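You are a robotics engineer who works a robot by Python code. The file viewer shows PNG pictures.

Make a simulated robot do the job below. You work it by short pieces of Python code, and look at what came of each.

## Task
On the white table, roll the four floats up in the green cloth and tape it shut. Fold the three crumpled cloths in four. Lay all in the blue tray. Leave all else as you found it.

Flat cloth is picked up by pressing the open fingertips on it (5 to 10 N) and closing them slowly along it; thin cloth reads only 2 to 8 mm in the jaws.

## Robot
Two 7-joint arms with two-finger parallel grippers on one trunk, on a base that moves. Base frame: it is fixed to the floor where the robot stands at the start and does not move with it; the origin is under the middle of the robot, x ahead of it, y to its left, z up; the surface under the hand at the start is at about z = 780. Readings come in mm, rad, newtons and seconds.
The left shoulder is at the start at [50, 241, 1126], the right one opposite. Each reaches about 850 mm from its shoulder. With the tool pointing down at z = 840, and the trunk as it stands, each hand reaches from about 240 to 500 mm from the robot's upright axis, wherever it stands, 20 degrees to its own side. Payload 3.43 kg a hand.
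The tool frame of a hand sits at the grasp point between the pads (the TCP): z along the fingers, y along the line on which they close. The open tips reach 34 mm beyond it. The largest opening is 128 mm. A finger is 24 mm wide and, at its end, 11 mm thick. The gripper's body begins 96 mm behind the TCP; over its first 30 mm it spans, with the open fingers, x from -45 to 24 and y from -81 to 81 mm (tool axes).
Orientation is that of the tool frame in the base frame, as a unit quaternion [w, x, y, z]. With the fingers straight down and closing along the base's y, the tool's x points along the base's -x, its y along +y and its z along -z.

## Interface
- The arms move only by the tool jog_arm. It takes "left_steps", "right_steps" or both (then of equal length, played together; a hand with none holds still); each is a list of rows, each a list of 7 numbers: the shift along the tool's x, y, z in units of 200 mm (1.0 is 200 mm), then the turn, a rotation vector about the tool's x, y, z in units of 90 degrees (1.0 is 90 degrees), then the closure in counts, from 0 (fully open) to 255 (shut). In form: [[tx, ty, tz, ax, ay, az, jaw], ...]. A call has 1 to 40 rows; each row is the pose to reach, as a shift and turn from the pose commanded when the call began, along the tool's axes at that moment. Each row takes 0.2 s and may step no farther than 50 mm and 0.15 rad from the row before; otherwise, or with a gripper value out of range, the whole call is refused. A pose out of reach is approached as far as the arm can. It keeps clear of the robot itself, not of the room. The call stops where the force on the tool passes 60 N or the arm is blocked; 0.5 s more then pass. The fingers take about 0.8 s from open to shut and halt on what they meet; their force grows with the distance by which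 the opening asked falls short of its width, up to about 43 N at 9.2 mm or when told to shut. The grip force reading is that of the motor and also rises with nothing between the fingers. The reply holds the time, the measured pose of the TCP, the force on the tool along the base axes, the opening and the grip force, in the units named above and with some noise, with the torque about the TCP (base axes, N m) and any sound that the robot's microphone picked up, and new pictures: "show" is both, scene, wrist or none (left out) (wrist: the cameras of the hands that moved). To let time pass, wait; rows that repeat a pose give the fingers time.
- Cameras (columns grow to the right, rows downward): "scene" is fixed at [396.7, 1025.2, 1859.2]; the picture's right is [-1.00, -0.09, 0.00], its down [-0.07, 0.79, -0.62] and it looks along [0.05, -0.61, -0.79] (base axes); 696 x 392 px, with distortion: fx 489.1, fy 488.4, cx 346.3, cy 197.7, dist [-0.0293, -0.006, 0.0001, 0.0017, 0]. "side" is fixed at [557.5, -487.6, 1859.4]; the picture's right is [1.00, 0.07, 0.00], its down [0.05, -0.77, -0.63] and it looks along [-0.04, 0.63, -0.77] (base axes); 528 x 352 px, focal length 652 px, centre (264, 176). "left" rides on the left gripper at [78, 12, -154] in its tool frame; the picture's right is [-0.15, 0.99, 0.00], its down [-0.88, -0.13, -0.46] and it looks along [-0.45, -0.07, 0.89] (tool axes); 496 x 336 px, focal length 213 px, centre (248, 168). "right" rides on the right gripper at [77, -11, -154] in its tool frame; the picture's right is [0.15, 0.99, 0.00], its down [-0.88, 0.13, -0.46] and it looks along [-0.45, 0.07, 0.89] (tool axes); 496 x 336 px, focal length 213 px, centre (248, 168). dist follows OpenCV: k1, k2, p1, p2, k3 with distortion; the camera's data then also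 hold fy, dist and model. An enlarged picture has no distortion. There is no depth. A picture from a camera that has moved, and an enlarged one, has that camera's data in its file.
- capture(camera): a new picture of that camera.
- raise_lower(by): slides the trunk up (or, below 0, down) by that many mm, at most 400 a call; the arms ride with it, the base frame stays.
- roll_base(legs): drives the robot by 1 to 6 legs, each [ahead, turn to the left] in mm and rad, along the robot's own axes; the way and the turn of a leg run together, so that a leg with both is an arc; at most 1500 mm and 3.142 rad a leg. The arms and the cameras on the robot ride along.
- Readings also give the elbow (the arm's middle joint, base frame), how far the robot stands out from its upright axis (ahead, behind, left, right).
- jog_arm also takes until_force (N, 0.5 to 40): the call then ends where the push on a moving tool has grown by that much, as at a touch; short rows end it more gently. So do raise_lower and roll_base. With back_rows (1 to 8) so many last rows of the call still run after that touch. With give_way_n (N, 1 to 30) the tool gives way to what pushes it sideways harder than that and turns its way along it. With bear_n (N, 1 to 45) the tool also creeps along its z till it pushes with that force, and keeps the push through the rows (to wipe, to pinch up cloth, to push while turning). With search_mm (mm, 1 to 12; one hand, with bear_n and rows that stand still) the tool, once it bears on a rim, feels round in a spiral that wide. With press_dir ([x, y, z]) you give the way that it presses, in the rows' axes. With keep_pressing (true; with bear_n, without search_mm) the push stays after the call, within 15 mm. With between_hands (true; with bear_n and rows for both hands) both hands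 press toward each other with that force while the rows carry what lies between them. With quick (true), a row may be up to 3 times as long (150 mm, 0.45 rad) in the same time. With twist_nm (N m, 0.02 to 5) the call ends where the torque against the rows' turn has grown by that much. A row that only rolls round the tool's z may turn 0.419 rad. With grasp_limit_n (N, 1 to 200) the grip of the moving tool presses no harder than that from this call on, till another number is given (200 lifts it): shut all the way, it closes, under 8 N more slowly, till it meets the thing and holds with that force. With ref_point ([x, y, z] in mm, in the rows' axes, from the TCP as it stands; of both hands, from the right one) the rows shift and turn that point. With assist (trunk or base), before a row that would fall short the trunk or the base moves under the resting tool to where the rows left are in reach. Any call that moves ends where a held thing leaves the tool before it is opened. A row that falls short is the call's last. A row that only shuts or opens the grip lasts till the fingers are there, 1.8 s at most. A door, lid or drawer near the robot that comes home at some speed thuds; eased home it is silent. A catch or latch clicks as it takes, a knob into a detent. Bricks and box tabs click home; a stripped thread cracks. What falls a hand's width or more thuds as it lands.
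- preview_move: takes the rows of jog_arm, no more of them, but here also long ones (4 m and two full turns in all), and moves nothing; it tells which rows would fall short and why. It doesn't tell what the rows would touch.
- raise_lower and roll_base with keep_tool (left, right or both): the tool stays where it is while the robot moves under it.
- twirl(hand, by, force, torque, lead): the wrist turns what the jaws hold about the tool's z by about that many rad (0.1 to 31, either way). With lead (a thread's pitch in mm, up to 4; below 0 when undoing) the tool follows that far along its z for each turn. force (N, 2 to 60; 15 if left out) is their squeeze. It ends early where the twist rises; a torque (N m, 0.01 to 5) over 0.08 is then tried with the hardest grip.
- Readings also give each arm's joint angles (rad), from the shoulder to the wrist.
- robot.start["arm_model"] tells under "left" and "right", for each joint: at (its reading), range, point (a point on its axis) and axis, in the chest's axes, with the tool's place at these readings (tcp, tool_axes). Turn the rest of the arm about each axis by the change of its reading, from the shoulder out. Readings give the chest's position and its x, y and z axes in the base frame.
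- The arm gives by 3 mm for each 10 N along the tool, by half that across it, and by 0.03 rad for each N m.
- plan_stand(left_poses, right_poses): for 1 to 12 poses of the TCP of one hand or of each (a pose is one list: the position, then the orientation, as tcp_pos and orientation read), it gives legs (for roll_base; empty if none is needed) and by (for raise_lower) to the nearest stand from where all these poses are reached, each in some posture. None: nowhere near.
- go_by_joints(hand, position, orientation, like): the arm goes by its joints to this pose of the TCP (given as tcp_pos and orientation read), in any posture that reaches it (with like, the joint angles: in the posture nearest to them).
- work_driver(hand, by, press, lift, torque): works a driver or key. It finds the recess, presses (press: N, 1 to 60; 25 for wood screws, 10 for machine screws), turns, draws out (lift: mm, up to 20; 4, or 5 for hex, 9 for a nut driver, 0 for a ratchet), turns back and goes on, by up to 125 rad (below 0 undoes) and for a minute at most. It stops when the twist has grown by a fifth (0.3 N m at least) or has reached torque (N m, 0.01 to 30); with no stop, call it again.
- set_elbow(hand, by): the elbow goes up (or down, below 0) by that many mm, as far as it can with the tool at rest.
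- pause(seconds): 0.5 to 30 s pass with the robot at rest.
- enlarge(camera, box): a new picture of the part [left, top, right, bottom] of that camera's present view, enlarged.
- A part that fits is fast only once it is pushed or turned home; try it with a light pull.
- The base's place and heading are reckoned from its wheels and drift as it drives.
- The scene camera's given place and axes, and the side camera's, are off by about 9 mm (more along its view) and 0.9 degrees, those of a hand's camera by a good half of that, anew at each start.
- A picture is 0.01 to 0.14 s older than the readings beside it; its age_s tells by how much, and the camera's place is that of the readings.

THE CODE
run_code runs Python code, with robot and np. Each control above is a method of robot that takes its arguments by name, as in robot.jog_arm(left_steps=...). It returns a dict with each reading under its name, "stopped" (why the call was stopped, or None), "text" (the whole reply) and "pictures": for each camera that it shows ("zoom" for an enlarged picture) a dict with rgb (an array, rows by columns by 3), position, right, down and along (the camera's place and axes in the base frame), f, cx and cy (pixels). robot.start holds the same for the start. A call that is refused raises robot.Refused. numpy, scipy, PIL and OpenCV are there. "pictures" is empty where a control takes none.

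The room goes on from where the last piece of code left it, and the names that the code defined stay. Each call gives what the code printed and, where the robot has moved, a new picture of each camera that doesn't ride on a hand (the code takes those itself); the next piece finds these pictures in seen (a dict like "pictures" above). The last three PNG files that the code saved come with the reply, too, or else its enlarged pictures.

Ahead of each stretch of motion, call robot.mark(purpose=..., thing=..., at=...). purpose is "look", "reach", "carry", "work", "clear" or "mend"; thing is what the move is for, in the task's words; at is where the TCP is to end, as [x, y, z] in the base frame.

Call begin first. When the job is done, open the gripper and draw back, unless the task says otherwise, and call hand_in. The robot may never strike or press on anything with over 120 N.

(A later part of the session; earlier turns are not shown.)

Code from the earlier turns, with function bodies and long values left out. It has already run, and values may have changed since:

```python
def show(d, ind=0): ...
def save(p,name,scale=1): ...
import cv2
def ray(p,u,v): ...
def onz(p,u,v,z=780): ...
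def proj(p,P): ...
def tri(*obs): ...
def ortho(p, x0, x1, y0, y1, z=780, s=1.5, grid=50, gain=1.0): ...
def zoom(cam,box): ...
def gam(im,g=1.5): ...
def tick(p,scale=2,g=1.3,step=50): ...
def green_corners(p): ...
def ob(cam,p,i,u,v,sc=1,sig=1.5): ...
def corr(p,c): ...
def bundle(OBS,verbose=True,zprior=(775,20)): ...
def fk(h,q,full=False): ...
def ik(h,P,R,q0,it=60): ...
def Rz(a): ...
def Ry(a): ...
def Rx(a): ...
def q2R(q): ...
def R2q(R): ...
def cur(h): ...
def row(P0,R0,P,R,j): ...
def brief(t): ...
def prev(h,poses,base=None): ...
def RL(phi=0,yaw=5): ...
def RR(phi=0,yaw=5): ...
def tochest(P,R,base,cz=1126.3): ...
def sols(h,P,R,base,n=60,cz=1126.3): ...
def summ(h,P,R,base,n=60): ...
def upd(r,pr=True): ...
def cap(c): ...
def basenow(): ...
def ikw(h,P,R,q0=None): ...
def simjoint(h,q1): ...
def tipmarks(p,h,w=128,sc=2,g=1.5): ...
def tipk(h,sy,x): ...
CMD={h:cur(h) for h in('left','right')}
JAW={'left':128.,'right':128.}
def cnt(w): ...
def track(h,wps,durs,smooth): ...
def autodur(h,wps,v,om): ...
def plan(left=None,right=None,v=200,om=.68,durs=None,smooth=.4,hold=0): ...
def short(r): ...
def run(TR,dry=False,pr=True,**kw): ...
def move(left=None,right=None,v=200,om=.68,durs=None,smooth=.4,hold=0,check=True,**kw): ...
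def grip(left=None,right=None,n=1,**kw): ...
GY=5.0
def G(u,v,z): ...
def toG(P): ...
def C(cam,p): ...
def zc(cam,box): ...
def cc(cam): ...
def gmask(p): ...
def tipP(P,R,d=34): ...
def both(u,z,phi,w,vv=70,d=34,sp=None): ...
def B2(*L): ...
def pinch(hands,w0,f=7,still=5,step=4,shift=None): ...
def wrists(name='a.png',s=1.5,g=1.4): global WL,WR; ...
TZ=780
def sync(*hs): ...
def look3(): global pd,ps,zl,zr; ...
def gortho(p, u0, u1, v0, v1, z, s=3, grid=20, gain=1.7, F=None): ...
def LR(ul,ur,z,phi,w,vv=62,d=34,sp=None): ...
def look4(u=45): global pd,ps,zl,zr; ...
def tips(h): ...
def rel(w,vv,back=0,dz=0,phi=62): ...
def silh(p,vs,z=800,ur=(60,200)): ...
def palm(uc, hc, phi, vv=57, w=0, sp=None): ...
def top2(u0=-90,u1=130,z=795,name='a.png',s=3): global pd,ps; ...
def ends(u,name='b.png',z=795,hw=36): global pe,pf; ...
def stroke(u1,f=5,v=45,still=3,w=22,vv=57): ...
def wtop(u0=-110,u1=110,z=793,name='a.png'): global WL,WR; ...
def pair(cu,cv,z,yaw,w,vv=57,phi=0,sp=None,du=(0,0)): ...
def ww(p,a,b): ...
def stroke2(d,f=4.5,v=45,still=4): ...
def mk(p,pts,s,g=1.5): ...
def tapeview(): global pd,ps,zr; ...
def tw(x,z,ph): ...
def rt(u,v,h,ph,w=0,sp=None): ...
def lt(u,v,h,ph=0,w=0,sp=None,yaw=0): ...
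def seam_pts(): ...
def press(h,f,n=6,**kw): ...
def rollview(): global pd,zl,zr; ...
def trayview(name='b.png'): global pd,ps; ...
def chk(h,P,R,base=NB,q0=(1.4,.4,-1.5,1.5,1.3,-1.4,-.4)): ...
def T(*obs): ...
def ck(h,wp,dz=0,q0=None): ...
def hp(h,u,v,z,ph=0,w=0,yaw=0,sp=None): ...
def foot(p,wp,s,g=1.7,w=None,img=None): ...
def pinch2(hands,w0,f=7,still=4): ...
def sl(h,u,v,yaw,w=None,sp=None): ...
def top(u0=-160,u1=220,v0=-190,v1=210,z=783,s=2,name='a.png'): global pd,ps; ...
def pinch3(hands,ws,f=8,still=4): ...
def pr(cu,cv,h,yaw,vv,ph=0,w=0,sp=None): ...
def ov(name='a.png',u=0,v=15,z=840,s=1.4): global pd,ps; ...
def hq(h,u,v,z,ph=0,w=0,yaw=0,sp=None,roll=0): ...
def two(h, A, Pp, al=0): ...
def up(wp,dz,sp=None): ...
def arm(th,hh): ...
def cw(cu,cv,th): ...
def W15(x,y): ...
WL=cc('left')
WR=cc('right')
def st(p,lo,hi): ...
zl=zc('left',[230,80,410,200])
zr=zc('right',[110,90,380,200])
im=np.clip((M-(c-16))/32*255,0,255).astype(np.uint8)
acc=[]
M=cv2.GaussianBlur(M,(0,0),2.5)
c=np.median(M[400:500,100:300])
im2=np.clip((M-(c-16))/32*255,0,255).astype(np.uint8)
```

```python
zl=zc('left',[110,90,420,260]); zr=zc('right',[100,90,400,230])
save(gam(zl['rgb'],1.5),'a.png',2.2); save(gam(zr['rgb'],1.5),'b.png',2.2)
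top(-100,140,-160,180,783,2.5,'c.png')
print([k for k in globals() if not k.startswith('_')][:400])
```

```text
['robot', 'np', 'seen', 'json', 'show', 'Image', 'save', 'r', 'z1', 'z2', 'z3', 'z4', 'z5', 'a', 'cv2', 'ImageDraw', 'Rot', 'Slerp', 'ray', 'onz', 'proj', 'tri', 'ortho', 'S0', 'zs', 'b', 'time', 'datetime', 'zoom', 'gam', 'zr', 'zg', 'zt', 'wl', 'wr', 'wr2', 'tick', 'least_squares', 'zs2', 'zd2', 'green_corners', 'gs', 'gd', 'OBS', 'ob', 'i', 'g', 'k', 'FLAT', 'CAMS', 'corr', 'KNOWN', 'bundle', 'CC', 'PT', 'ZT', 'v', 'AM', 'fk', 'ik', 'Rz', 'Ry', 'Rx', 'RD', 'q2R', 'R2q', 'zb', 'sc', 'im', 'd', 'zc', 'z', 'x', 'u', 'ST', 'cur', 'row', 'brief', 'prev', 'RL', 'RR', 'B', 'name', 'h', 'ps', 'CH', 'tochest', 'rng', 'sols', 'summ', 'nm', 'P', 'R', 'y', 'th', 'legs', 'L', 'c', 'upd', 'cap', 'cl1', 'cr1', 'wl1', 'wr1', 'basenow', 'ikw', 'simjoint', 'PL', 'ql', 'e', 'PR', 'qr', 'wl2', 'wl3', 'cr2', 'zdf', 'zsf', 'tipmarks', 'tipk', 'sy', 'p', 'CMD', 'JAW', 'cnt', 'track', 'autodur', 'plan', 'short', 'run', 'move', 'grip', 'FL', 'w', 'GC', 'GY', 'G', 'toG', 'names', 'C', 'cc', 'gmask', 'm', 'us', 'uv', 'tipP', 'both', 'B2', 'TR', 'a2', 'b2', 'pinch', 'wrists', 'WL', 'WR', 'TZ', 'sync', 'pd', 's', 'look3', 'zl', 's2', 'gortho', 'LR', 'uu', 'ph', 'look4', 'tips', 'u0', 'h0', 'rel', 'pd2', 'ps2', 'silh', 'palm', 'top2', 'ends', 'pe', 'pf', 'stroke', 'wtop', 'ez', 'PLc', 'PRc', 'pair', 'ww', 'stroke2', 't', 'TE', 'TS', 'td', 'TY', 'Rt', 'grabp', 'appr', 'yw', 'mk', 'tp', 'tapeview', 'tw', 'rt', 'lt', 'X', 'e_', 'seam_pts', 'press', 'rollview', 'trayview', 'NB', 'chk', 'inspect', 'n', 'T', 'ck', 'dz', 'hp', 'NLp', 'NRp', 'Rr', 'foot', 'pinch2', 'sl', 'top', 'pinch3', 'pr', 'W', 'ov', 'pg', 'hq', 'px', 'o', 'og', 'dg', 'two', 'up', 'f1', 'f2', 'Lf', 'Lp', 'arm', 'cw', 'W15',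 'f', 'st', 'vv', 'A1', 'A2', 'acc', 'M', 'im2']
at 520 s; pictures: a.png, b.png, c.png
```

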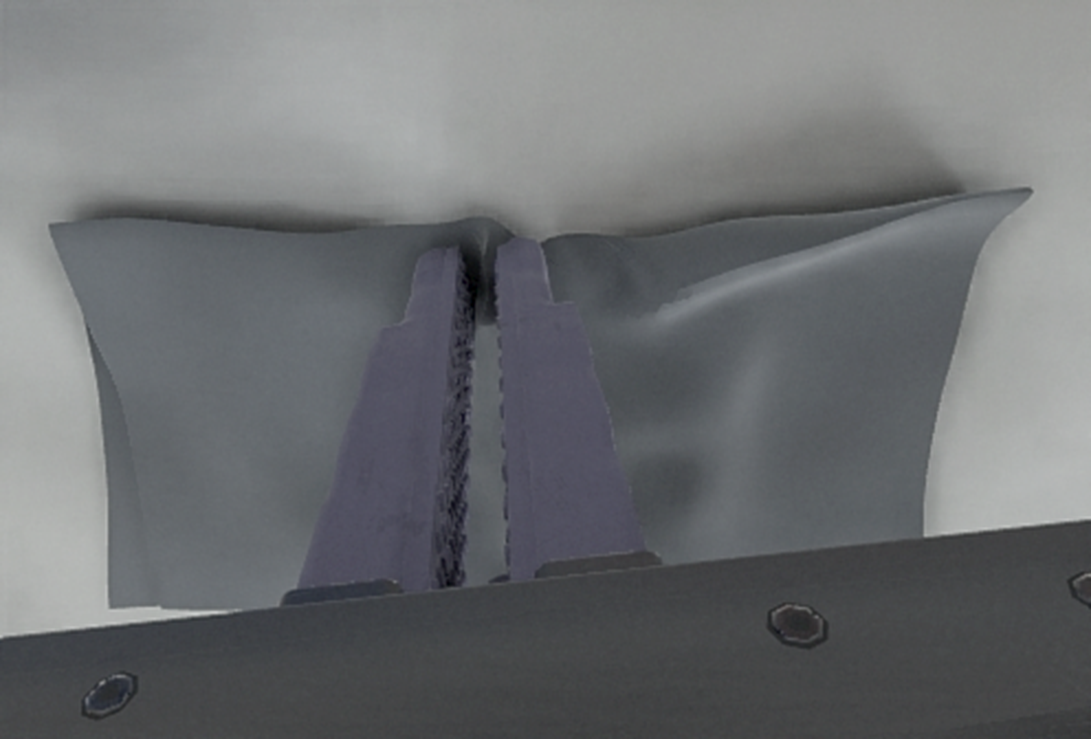

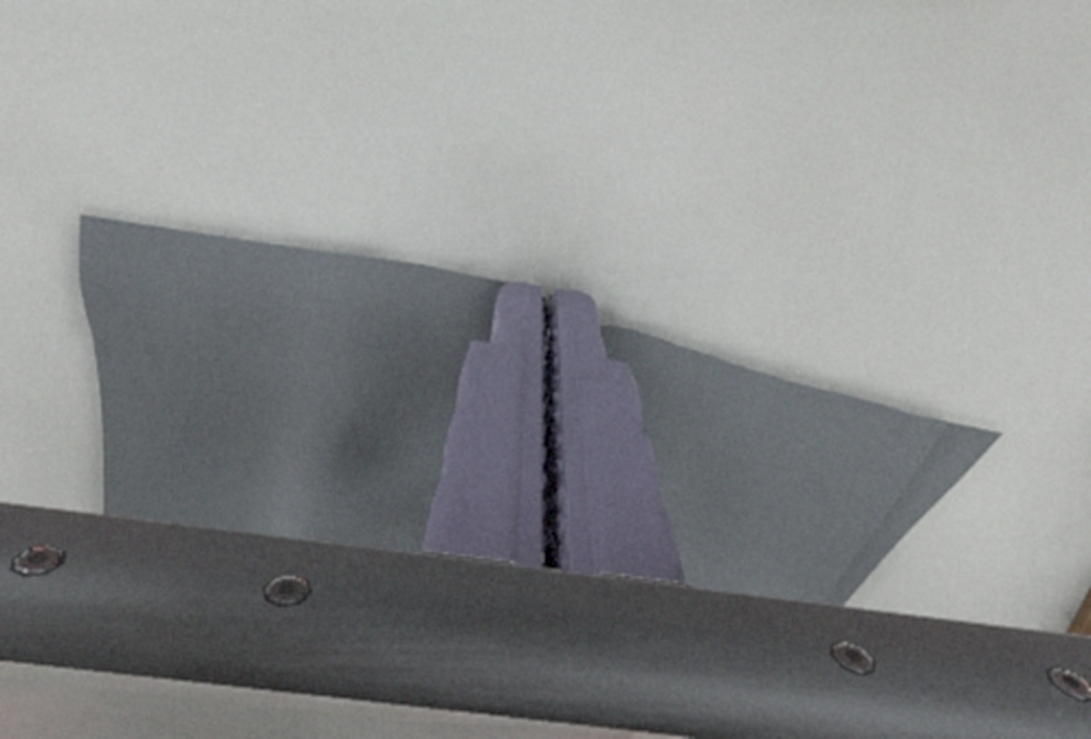

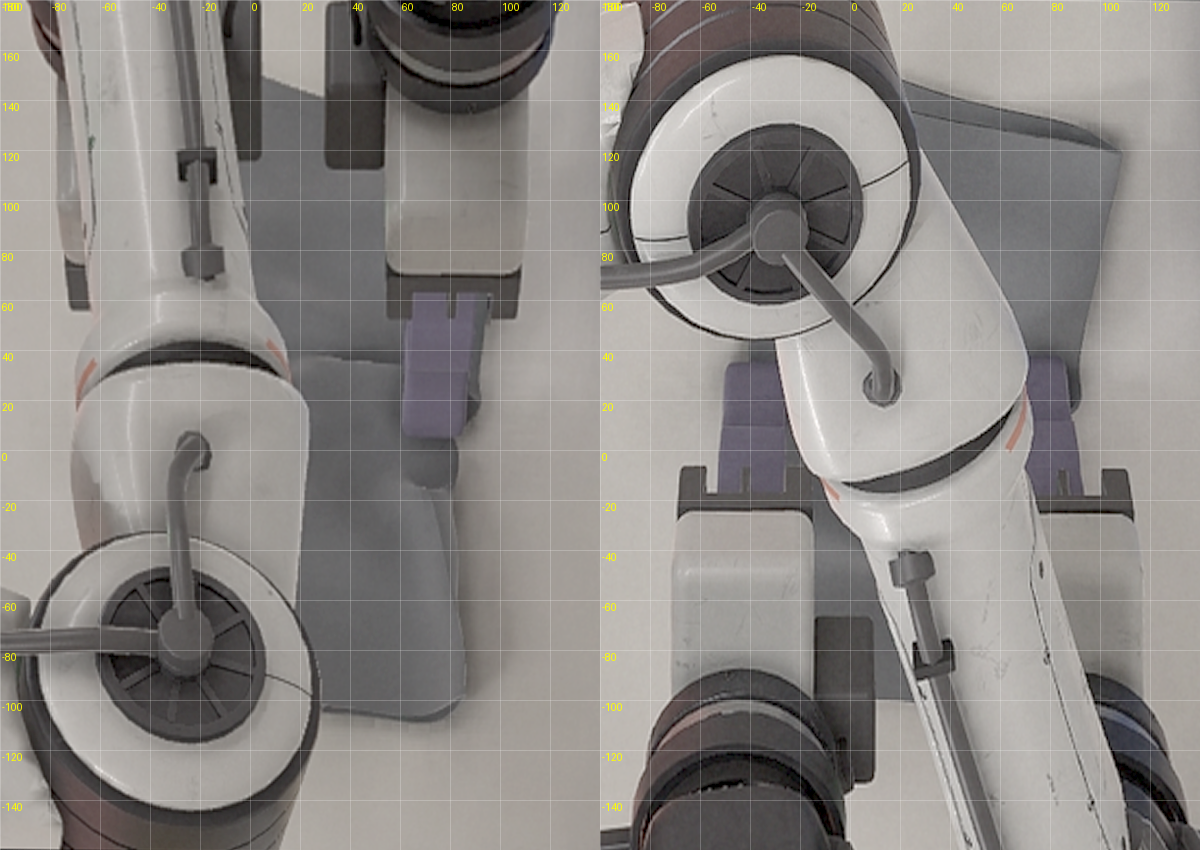

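```python
zl=zc('left',[100,80,430,290]); zr=zc('right',[90,80,420,260])
save(np.concatenate([gortho(zr,-90,130,-160,180,783,3),gortho(zl,-90,130,-160,180,783,3)],1),'a.png')
z=zc('right',[200,110,310,190]); save(gam(z['rgb'],1.7),'b.png',2.2)
```

```text
at 520 s; pictures: a.png, b.png
```

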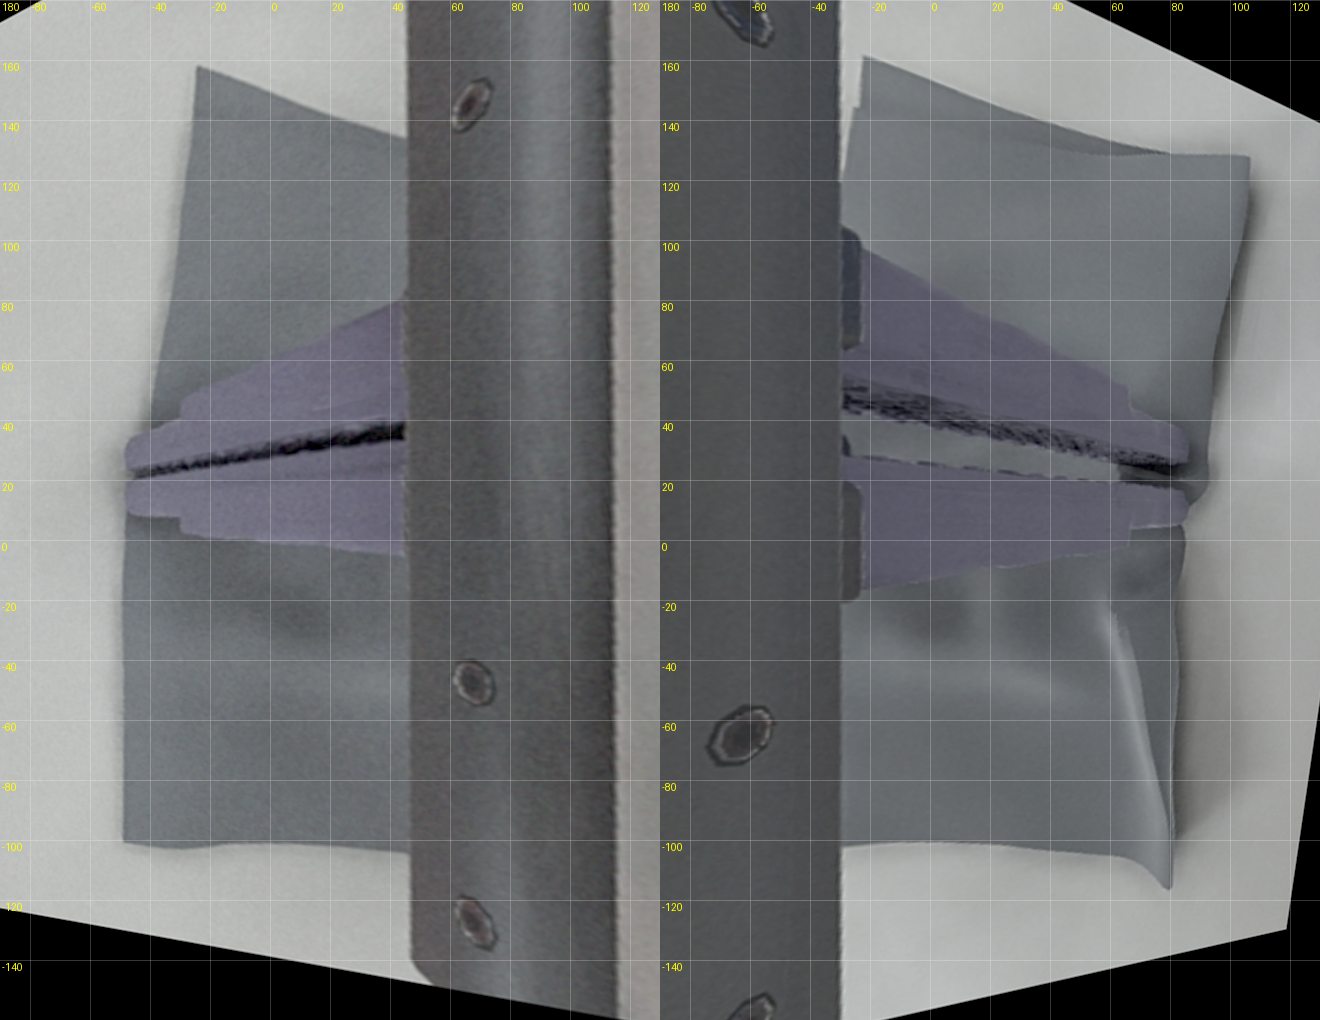

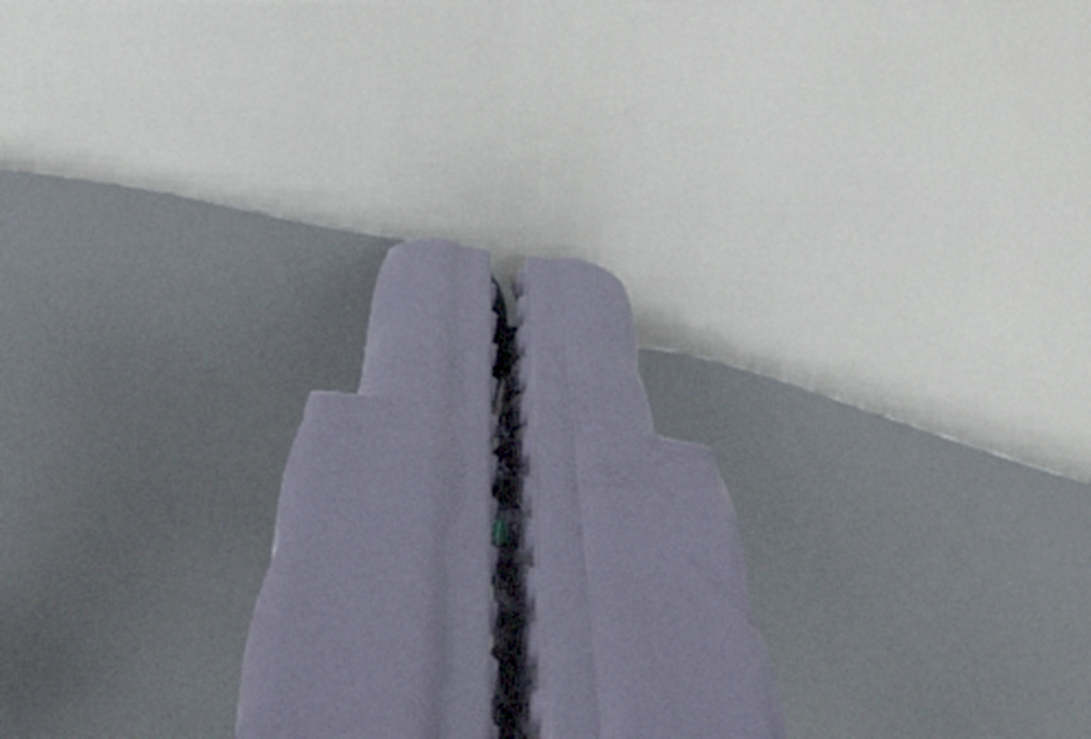

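```python
r=robot.pause(seconds=0.5); upd(r,False); print(short(r)); print(JAW)
```

```text
t=520.3 stopped=None
 left [540.9, 277.9, 816.3] err=[0. 0. 0.] F=[0.1, 0.4, 6.7] w=8.2 g=13.9 q=[1.43, 0.27, -1.59, 1.56, 1.43, -1.51, -1.86]
 right [430.2, 268.3, 817.5] err=[0. 0. 0.] F=[1.2, 0.1, 7.8] w=2.5 g=43.1 q=[1.38, 0.18, -1.59, 1.85, 1.37, -1.58, 1.69]
 left_mean force: [0.15, 0.53, 6.67]
 right_mean force: [1.32, 0.14, 7.8]
{'left': 0, 'right': 0}
at 520 s; pictures: scene, side
```

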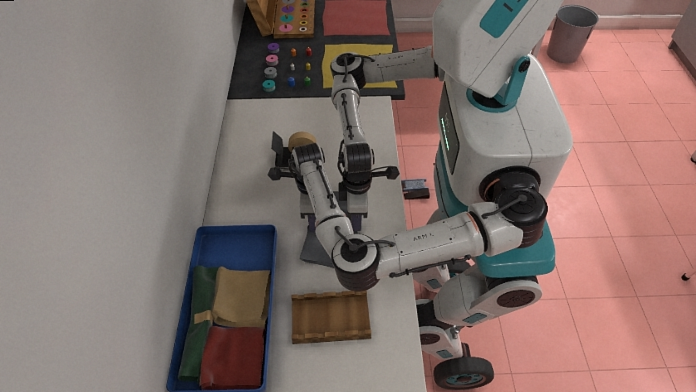

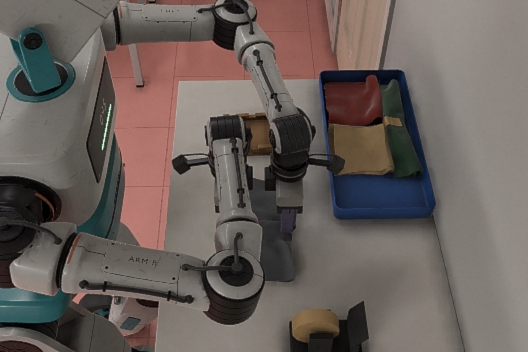

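```python
def tl(cu,cv,h,yaw,tilt,ph=0,w=0,sp=None,hand='left'):
    # one hand at pair yaw; tilt>0 leans its body outward (to its own side)
    sg=1 if hand=='left' else -1
    R=Rz(GY+yaw)@Ry(-ph)@Rx(-sg*tilt)@(RL if hand=='left' else RR)(0,0)
    x=(tipP(G(cu,cv,TZ+h),R),R,w); return x if sp is None else x+(sp,)
print(np.round(tl(74.5,22,5,-90,0)[1]-pr(19,22,5,-90,56.3)[0][1],3).max(), np.round(tl(74.5,22,5,0,0,20)[1]-pr(19,22,5,0,56.3,20)[0][1],3).max())
print(Rz(-GY)@tl(74.5,22,5,-90,10)[1][:,2])
for tilt in (6,8,10,12):
    for ur in (-24,-20,-16,-12):
        Lw=tl(74.5,22,6,-90,tilt); Rw=tl(ur,24,2,-90,0,hand='right',w=48)
        t=robot.preview_move(left_steps=[row(*CMD['left'],Lw[0],Lw[1],255)],right_steps=[row(*CMD['right'],Rw[0],Rw[1],cnt(48))])['text']
        print(tilt,ur,'SHORT' if 'fall short' in t else 'ok', t[:160].replace('\n',' ') if 'fall short' in t else '')
```

```text
0.0 0.0
[-0.17  0.   -0.98]
6 -24 ok 
6 -20 ok 
6 -16 ok 
6 -12 ok 
8 -24 ok 
8 -20 ok 
8 -16 ok 
8 -12 ok 
10 -24 ok 
10 -20 ok 
10 -16 ok 
10 -12 ok 
12 -24 ok 
12 -20 ok 
12 -16 ok 
12 -12 ok
at 520 s; pictures: scene, side
```

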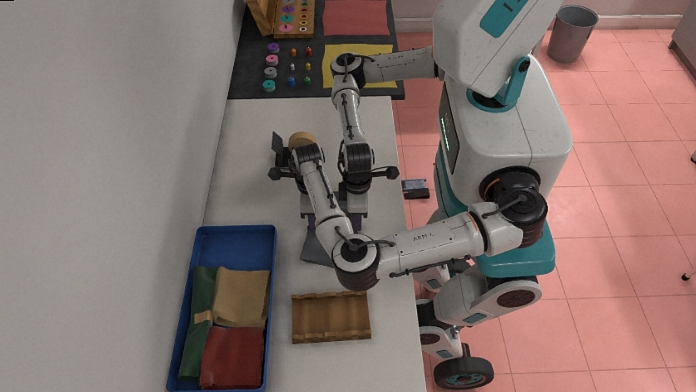

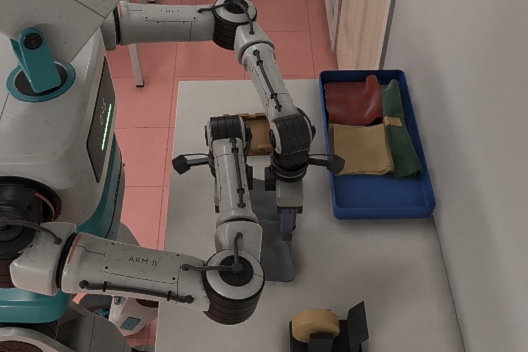

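```python
for tilt,ur in ((0,-36),(0,-30),(0,-24),(0,-16),(0,0),(6,-16),(6,0),(10,0)):
    Lw=tl(74.5,22,6,-90,tilt); Rw=tl(ur,24,2,-90,0,hand='right',w=48)
    t=robot.preview_move(left_steps=[row(*CMD['left'],Lw[0],Lw[1],255)],right_steps=[row(*CMD['right'],Rw[0],Rw[1],cnt(48))])['text']
    print(tilt,ur,t[:400].replace('\n',' '))
a=zc('side',[190,95,330,240]); b=zc('scene',[280,130,400,250])
save(gam(a['rgb'],1.6),'a.png',2); save(gam(b['rgb'],1.6),'b.png',1.6)
```

```text
0 -36 every row is in reach
0 -30 every row is in reach
0 -24 every row is in reach
0 -16 every row is in reach
0 0 every row is in reach
6 -16 every row is in reach
6 0 every row is in reach
10 0 every row is in reach
at 520 s; pictures: scene, side, a.png, b.png
```

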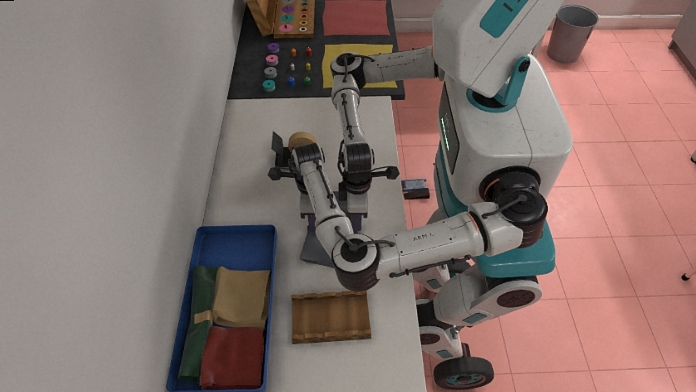

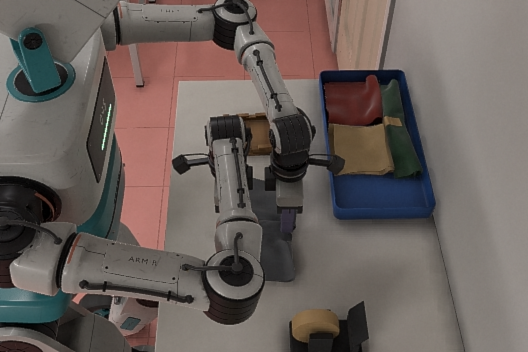

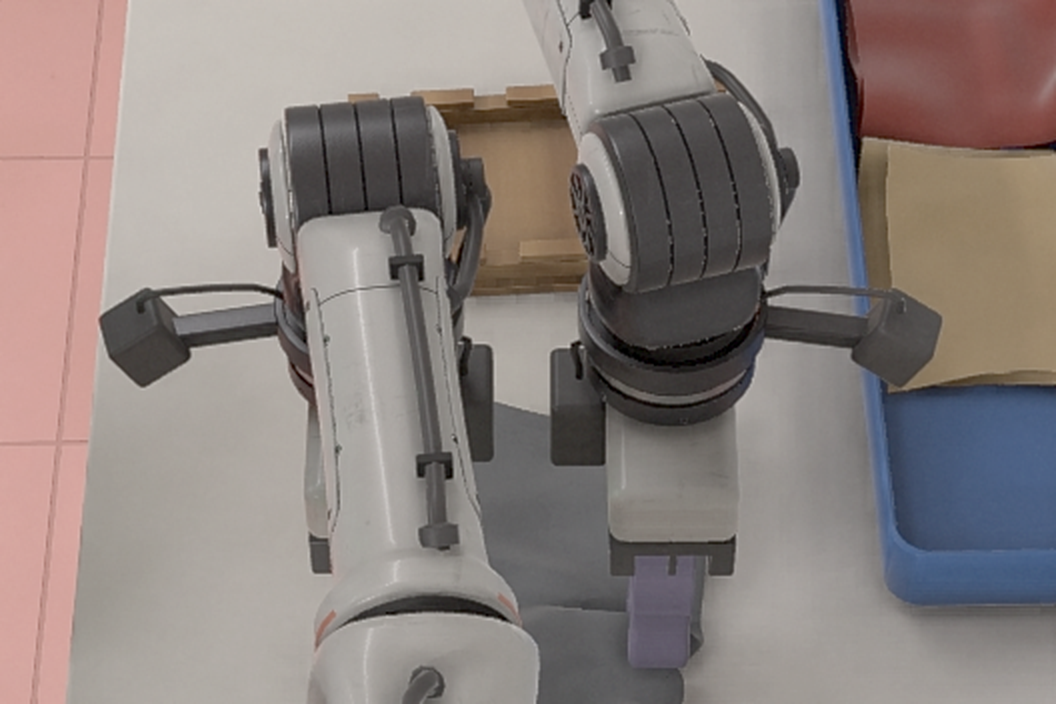

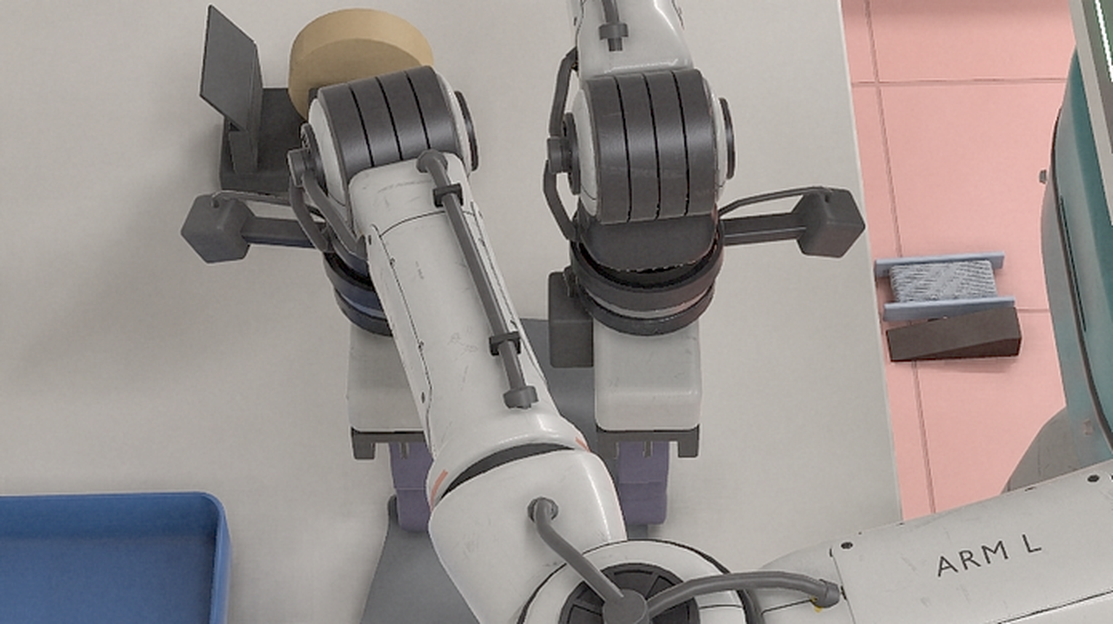

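```python
robot.mark(purpose="mend",thing="grey cloth",at=[float(x) for x in G(-18,24,TZ+46)])
run({'right':[(*CMD['right'],w) for w in (16,30,42)]})
move(left=[tl(74.5,22,6,-90,4,w=0),tl(74.5,22,7,-90,6,w=0)],right=[tl(-36,22,16,-90,0,w=46,hand='right',sp=40),tl(-18,24,17,-90,0,w=52,hand='right',sp=50)])
sync()
print(tips('left'),tips('right'))
zl=zc('left',[100,80,430,290]); zr=zc('right',[90,80,420,260])
save(np.concatenate([gortho(zr,-90,130,-160,180,783,3),gortho(zl,-90,130,-160,180,783,3)],1),'a.png')
save(gam(zr['rgb'],1.5),'b.png',2.2)
```

```text
t=521.6 stopped=None
 left [541.0, 277.9, 816.3] err=[0.1 0.  0. ] F=[0.1, 0.4, 6.8] w=8.2 g=14.5 q=[1.43, 0.27, -1.59, 1.56, 1.43, -1.51, -1.86]
 right [429.8, 268.2, 817.9] err=[-0.4 -0.1  0.4] F=[0.6, 1.0, 0.3] w=42.5 g=0.0 q=[1.38, 0.18, -1.59, 1.86, 1.37, -1.58, 1.7]
 left_mean force: [0.07, 0.37, 6.76]
 right_mean force: [0.71, 0.93, 1.75]
 right joints allow a turn about the tool's z of: [1.396, -2.443]
t=523.5 stopped=None
 left [544.5, 278.5, 817.9] err=[-0.1  0.1 -2.9] F=[0.6, 0.7, 1.7] w=2.0 g=43.5 q=[1.42, 0.23, -1.56, 1.43, 1.52, -1.57, -1.96]
 right [448.9, 271.9, 827.4] err=[ 0.2 -0.2 -3.6] F=[-1.4, -0.7, 0.8] w=52.2 g=0.0 q=[1.39, 0.18, -1.56, 1.79, 1.4, -1.58, 1.62]
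 left joints allow a turn about the tool's z of: [1.047, -2.967]
 right joints allow a turn about the tool's z of: [1.396, -2.443]
[ 74.39  22.16 784.09] [-18.09  23.91 793.4 ]
at 524 s; pictures: scene, side, a.png, b.png
```

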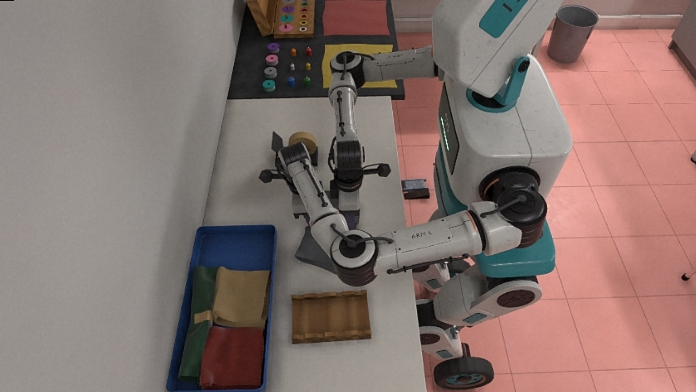

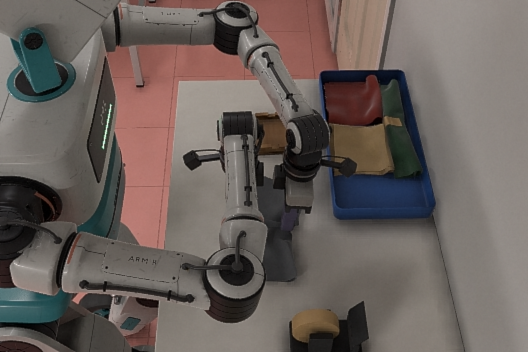

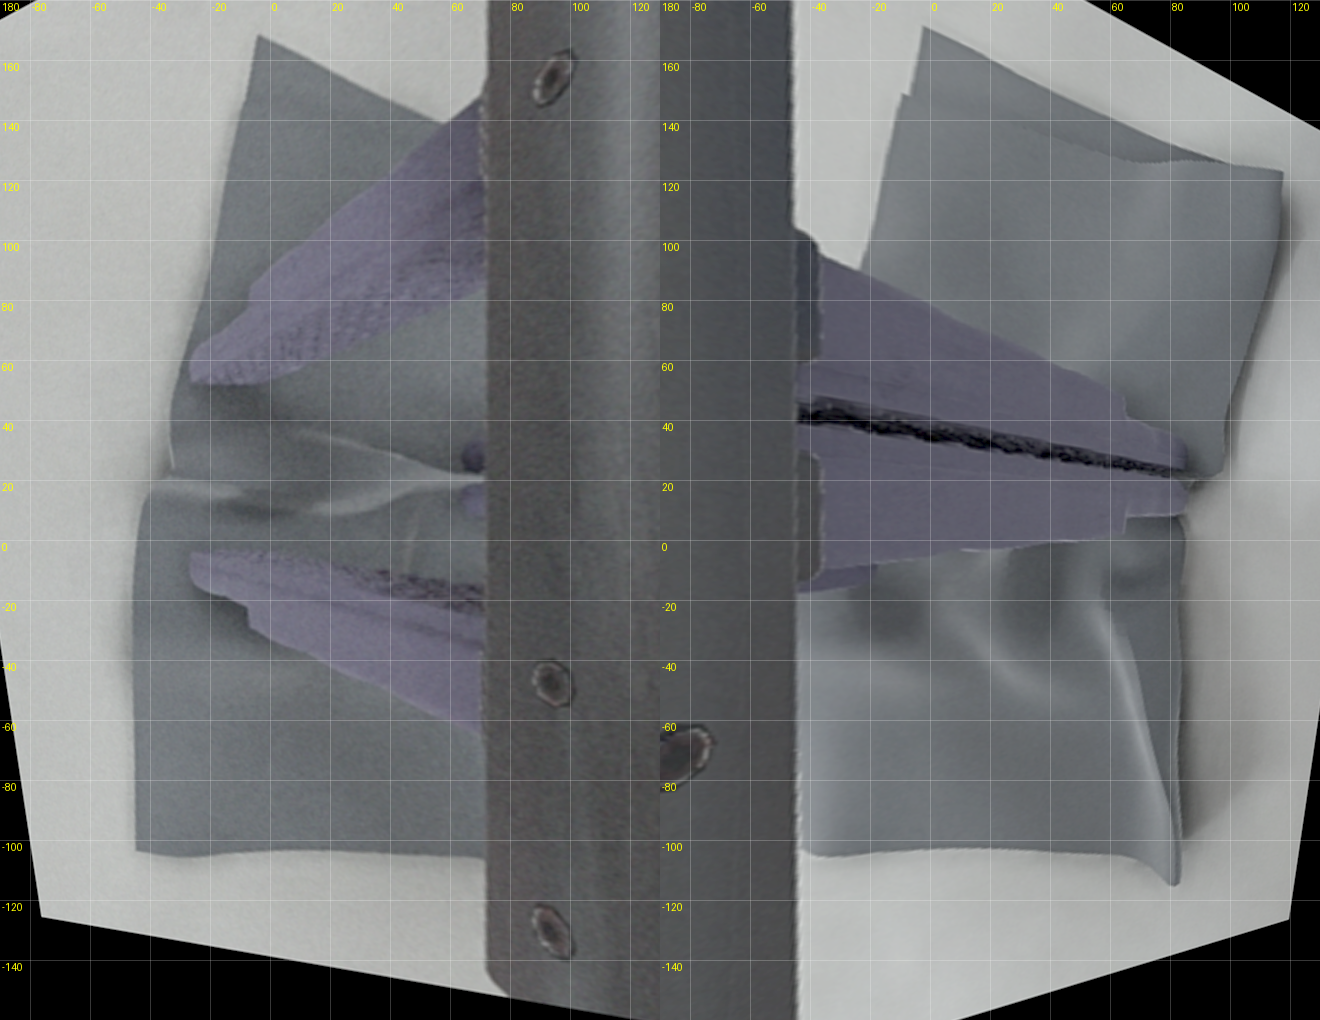

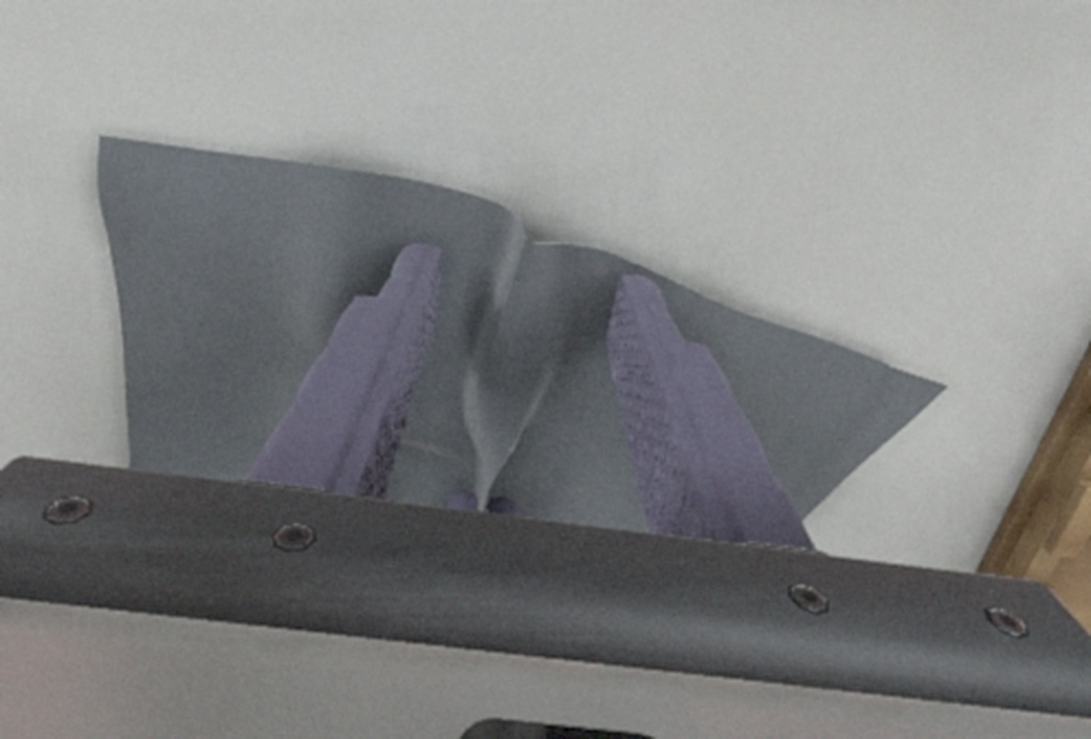

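```python
robot.mark(purpose="mend",thing="grey cloth",at=[float(x) for x in G(98,9,TZ+70)])
move(left=[tl(74.5,22,5,-90,6,w=26)],right=[tl(-20,24,22,-90,0,w=48,hand='right')],smooth=.2,hold=1)
move(**B2(pr(27,22,44,-88,55,0,28,70),pr(50,14,60,-60,76,0,28),pr(82,11,58,-28,96,0,28),pr(98,9,36,-8,104,0,28,90)),om=.72)
print(tips('left'),tips('right'))
wrists('b.png')
save(np.concatenate([gortho(WL,-80,150,40,190,784,3.5),gortho(WR,-80,150,-150,0,784,3.5)],0),'a.png')
```

```text
t=524.2 stopped=None
 left [544.5, 278.4, 818.1] err=[-0.1 -0.  -0.7] F=[0.4, 0.7, 0.9] w=26.0 g=0.1 q=[1.42, 0.23, -1.56, 1.43, 1.52, -1.57, -1.96]
 right [446.4, 271.8, 836.2] err=[-0.3 -0.1  0.2] F=[-0.1, 1.2, -0.4] w=48.2 g=0.1 q=[1.41, 0.18, -1.55, 1.82, 1.41, -1.6, 1.64]
 left joints allow a turn about the tool's z of: [1.047, -4.887]
 right joints allow a turn about the tool's z of: [1.396, -2.443]
t=527.7 stopped=None
 left [571.3, 371.2, 848.9] err=[ 0.3  0.1 -1.1] F=[0.9, 0.3, 1.6] w=29.0 g=0.2 q=[1.44, 0.48, -1.49, 1.57, 1.46, -1.58, -0.64]
 right [559.1, 162.9, 850.1] err=[-1.  -0.5  0.1] F=[-1.9, 0.7, 0.2] w=28.0 g=0.1 q=[1.46, 0.49, -1.52, 1.7, 1.47, -1.57, -0.21]
 left joints allow a turn about the tool's z of: [2.269, -3.665]
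 right joints allow a turn about the tool's z of: [3.142, -2.793]
[112.75 111.99 814.9 ] [ 82.71 -94.25 816.1 ]
at 528 s; pictures: scene, side, b.png, a.png
```

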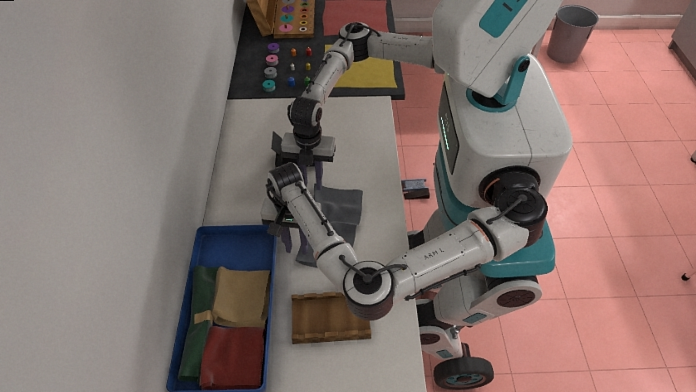

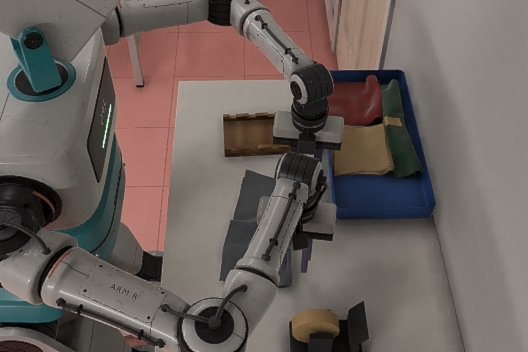

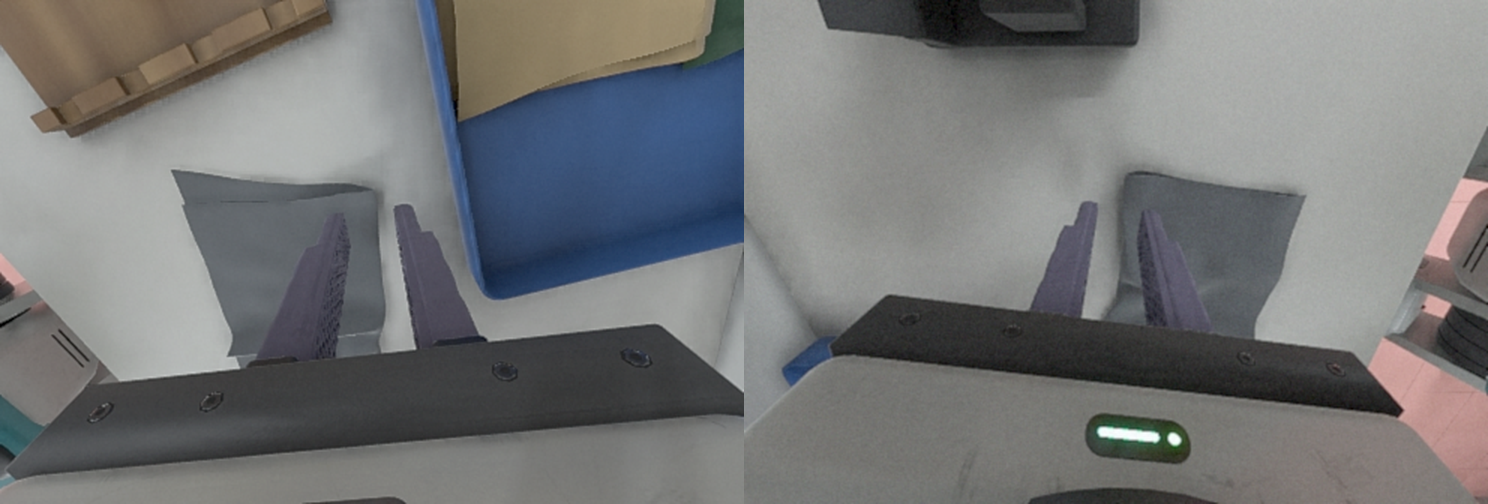

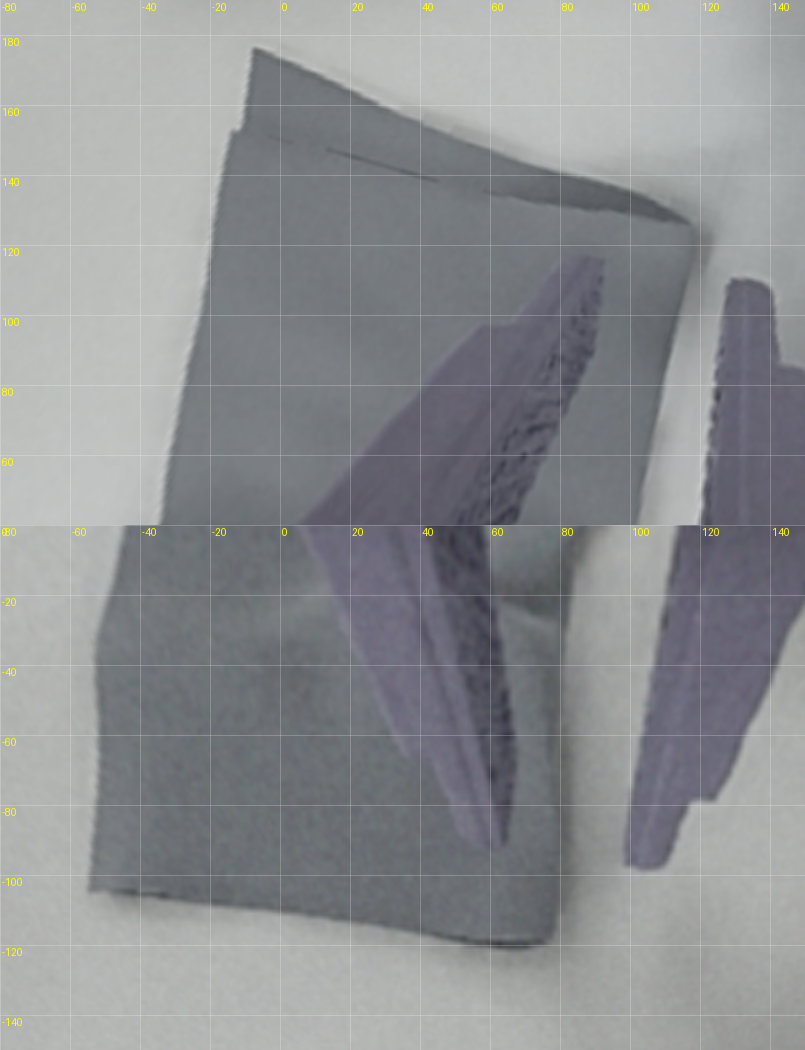

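```python
zl=zc('left',[100,95,290,245]); zr=zc('right',[220,95,400,235])
save(gam(zl['rgb'],1.6),'a.png',2.2); save(gam(zr['rgb'],1.7),'b.png',2.2)
top(-80,150,-150,190,784,2.6,'c.png')
```

```text
at 528 s; pictures: a.png, b.png, c.png
```

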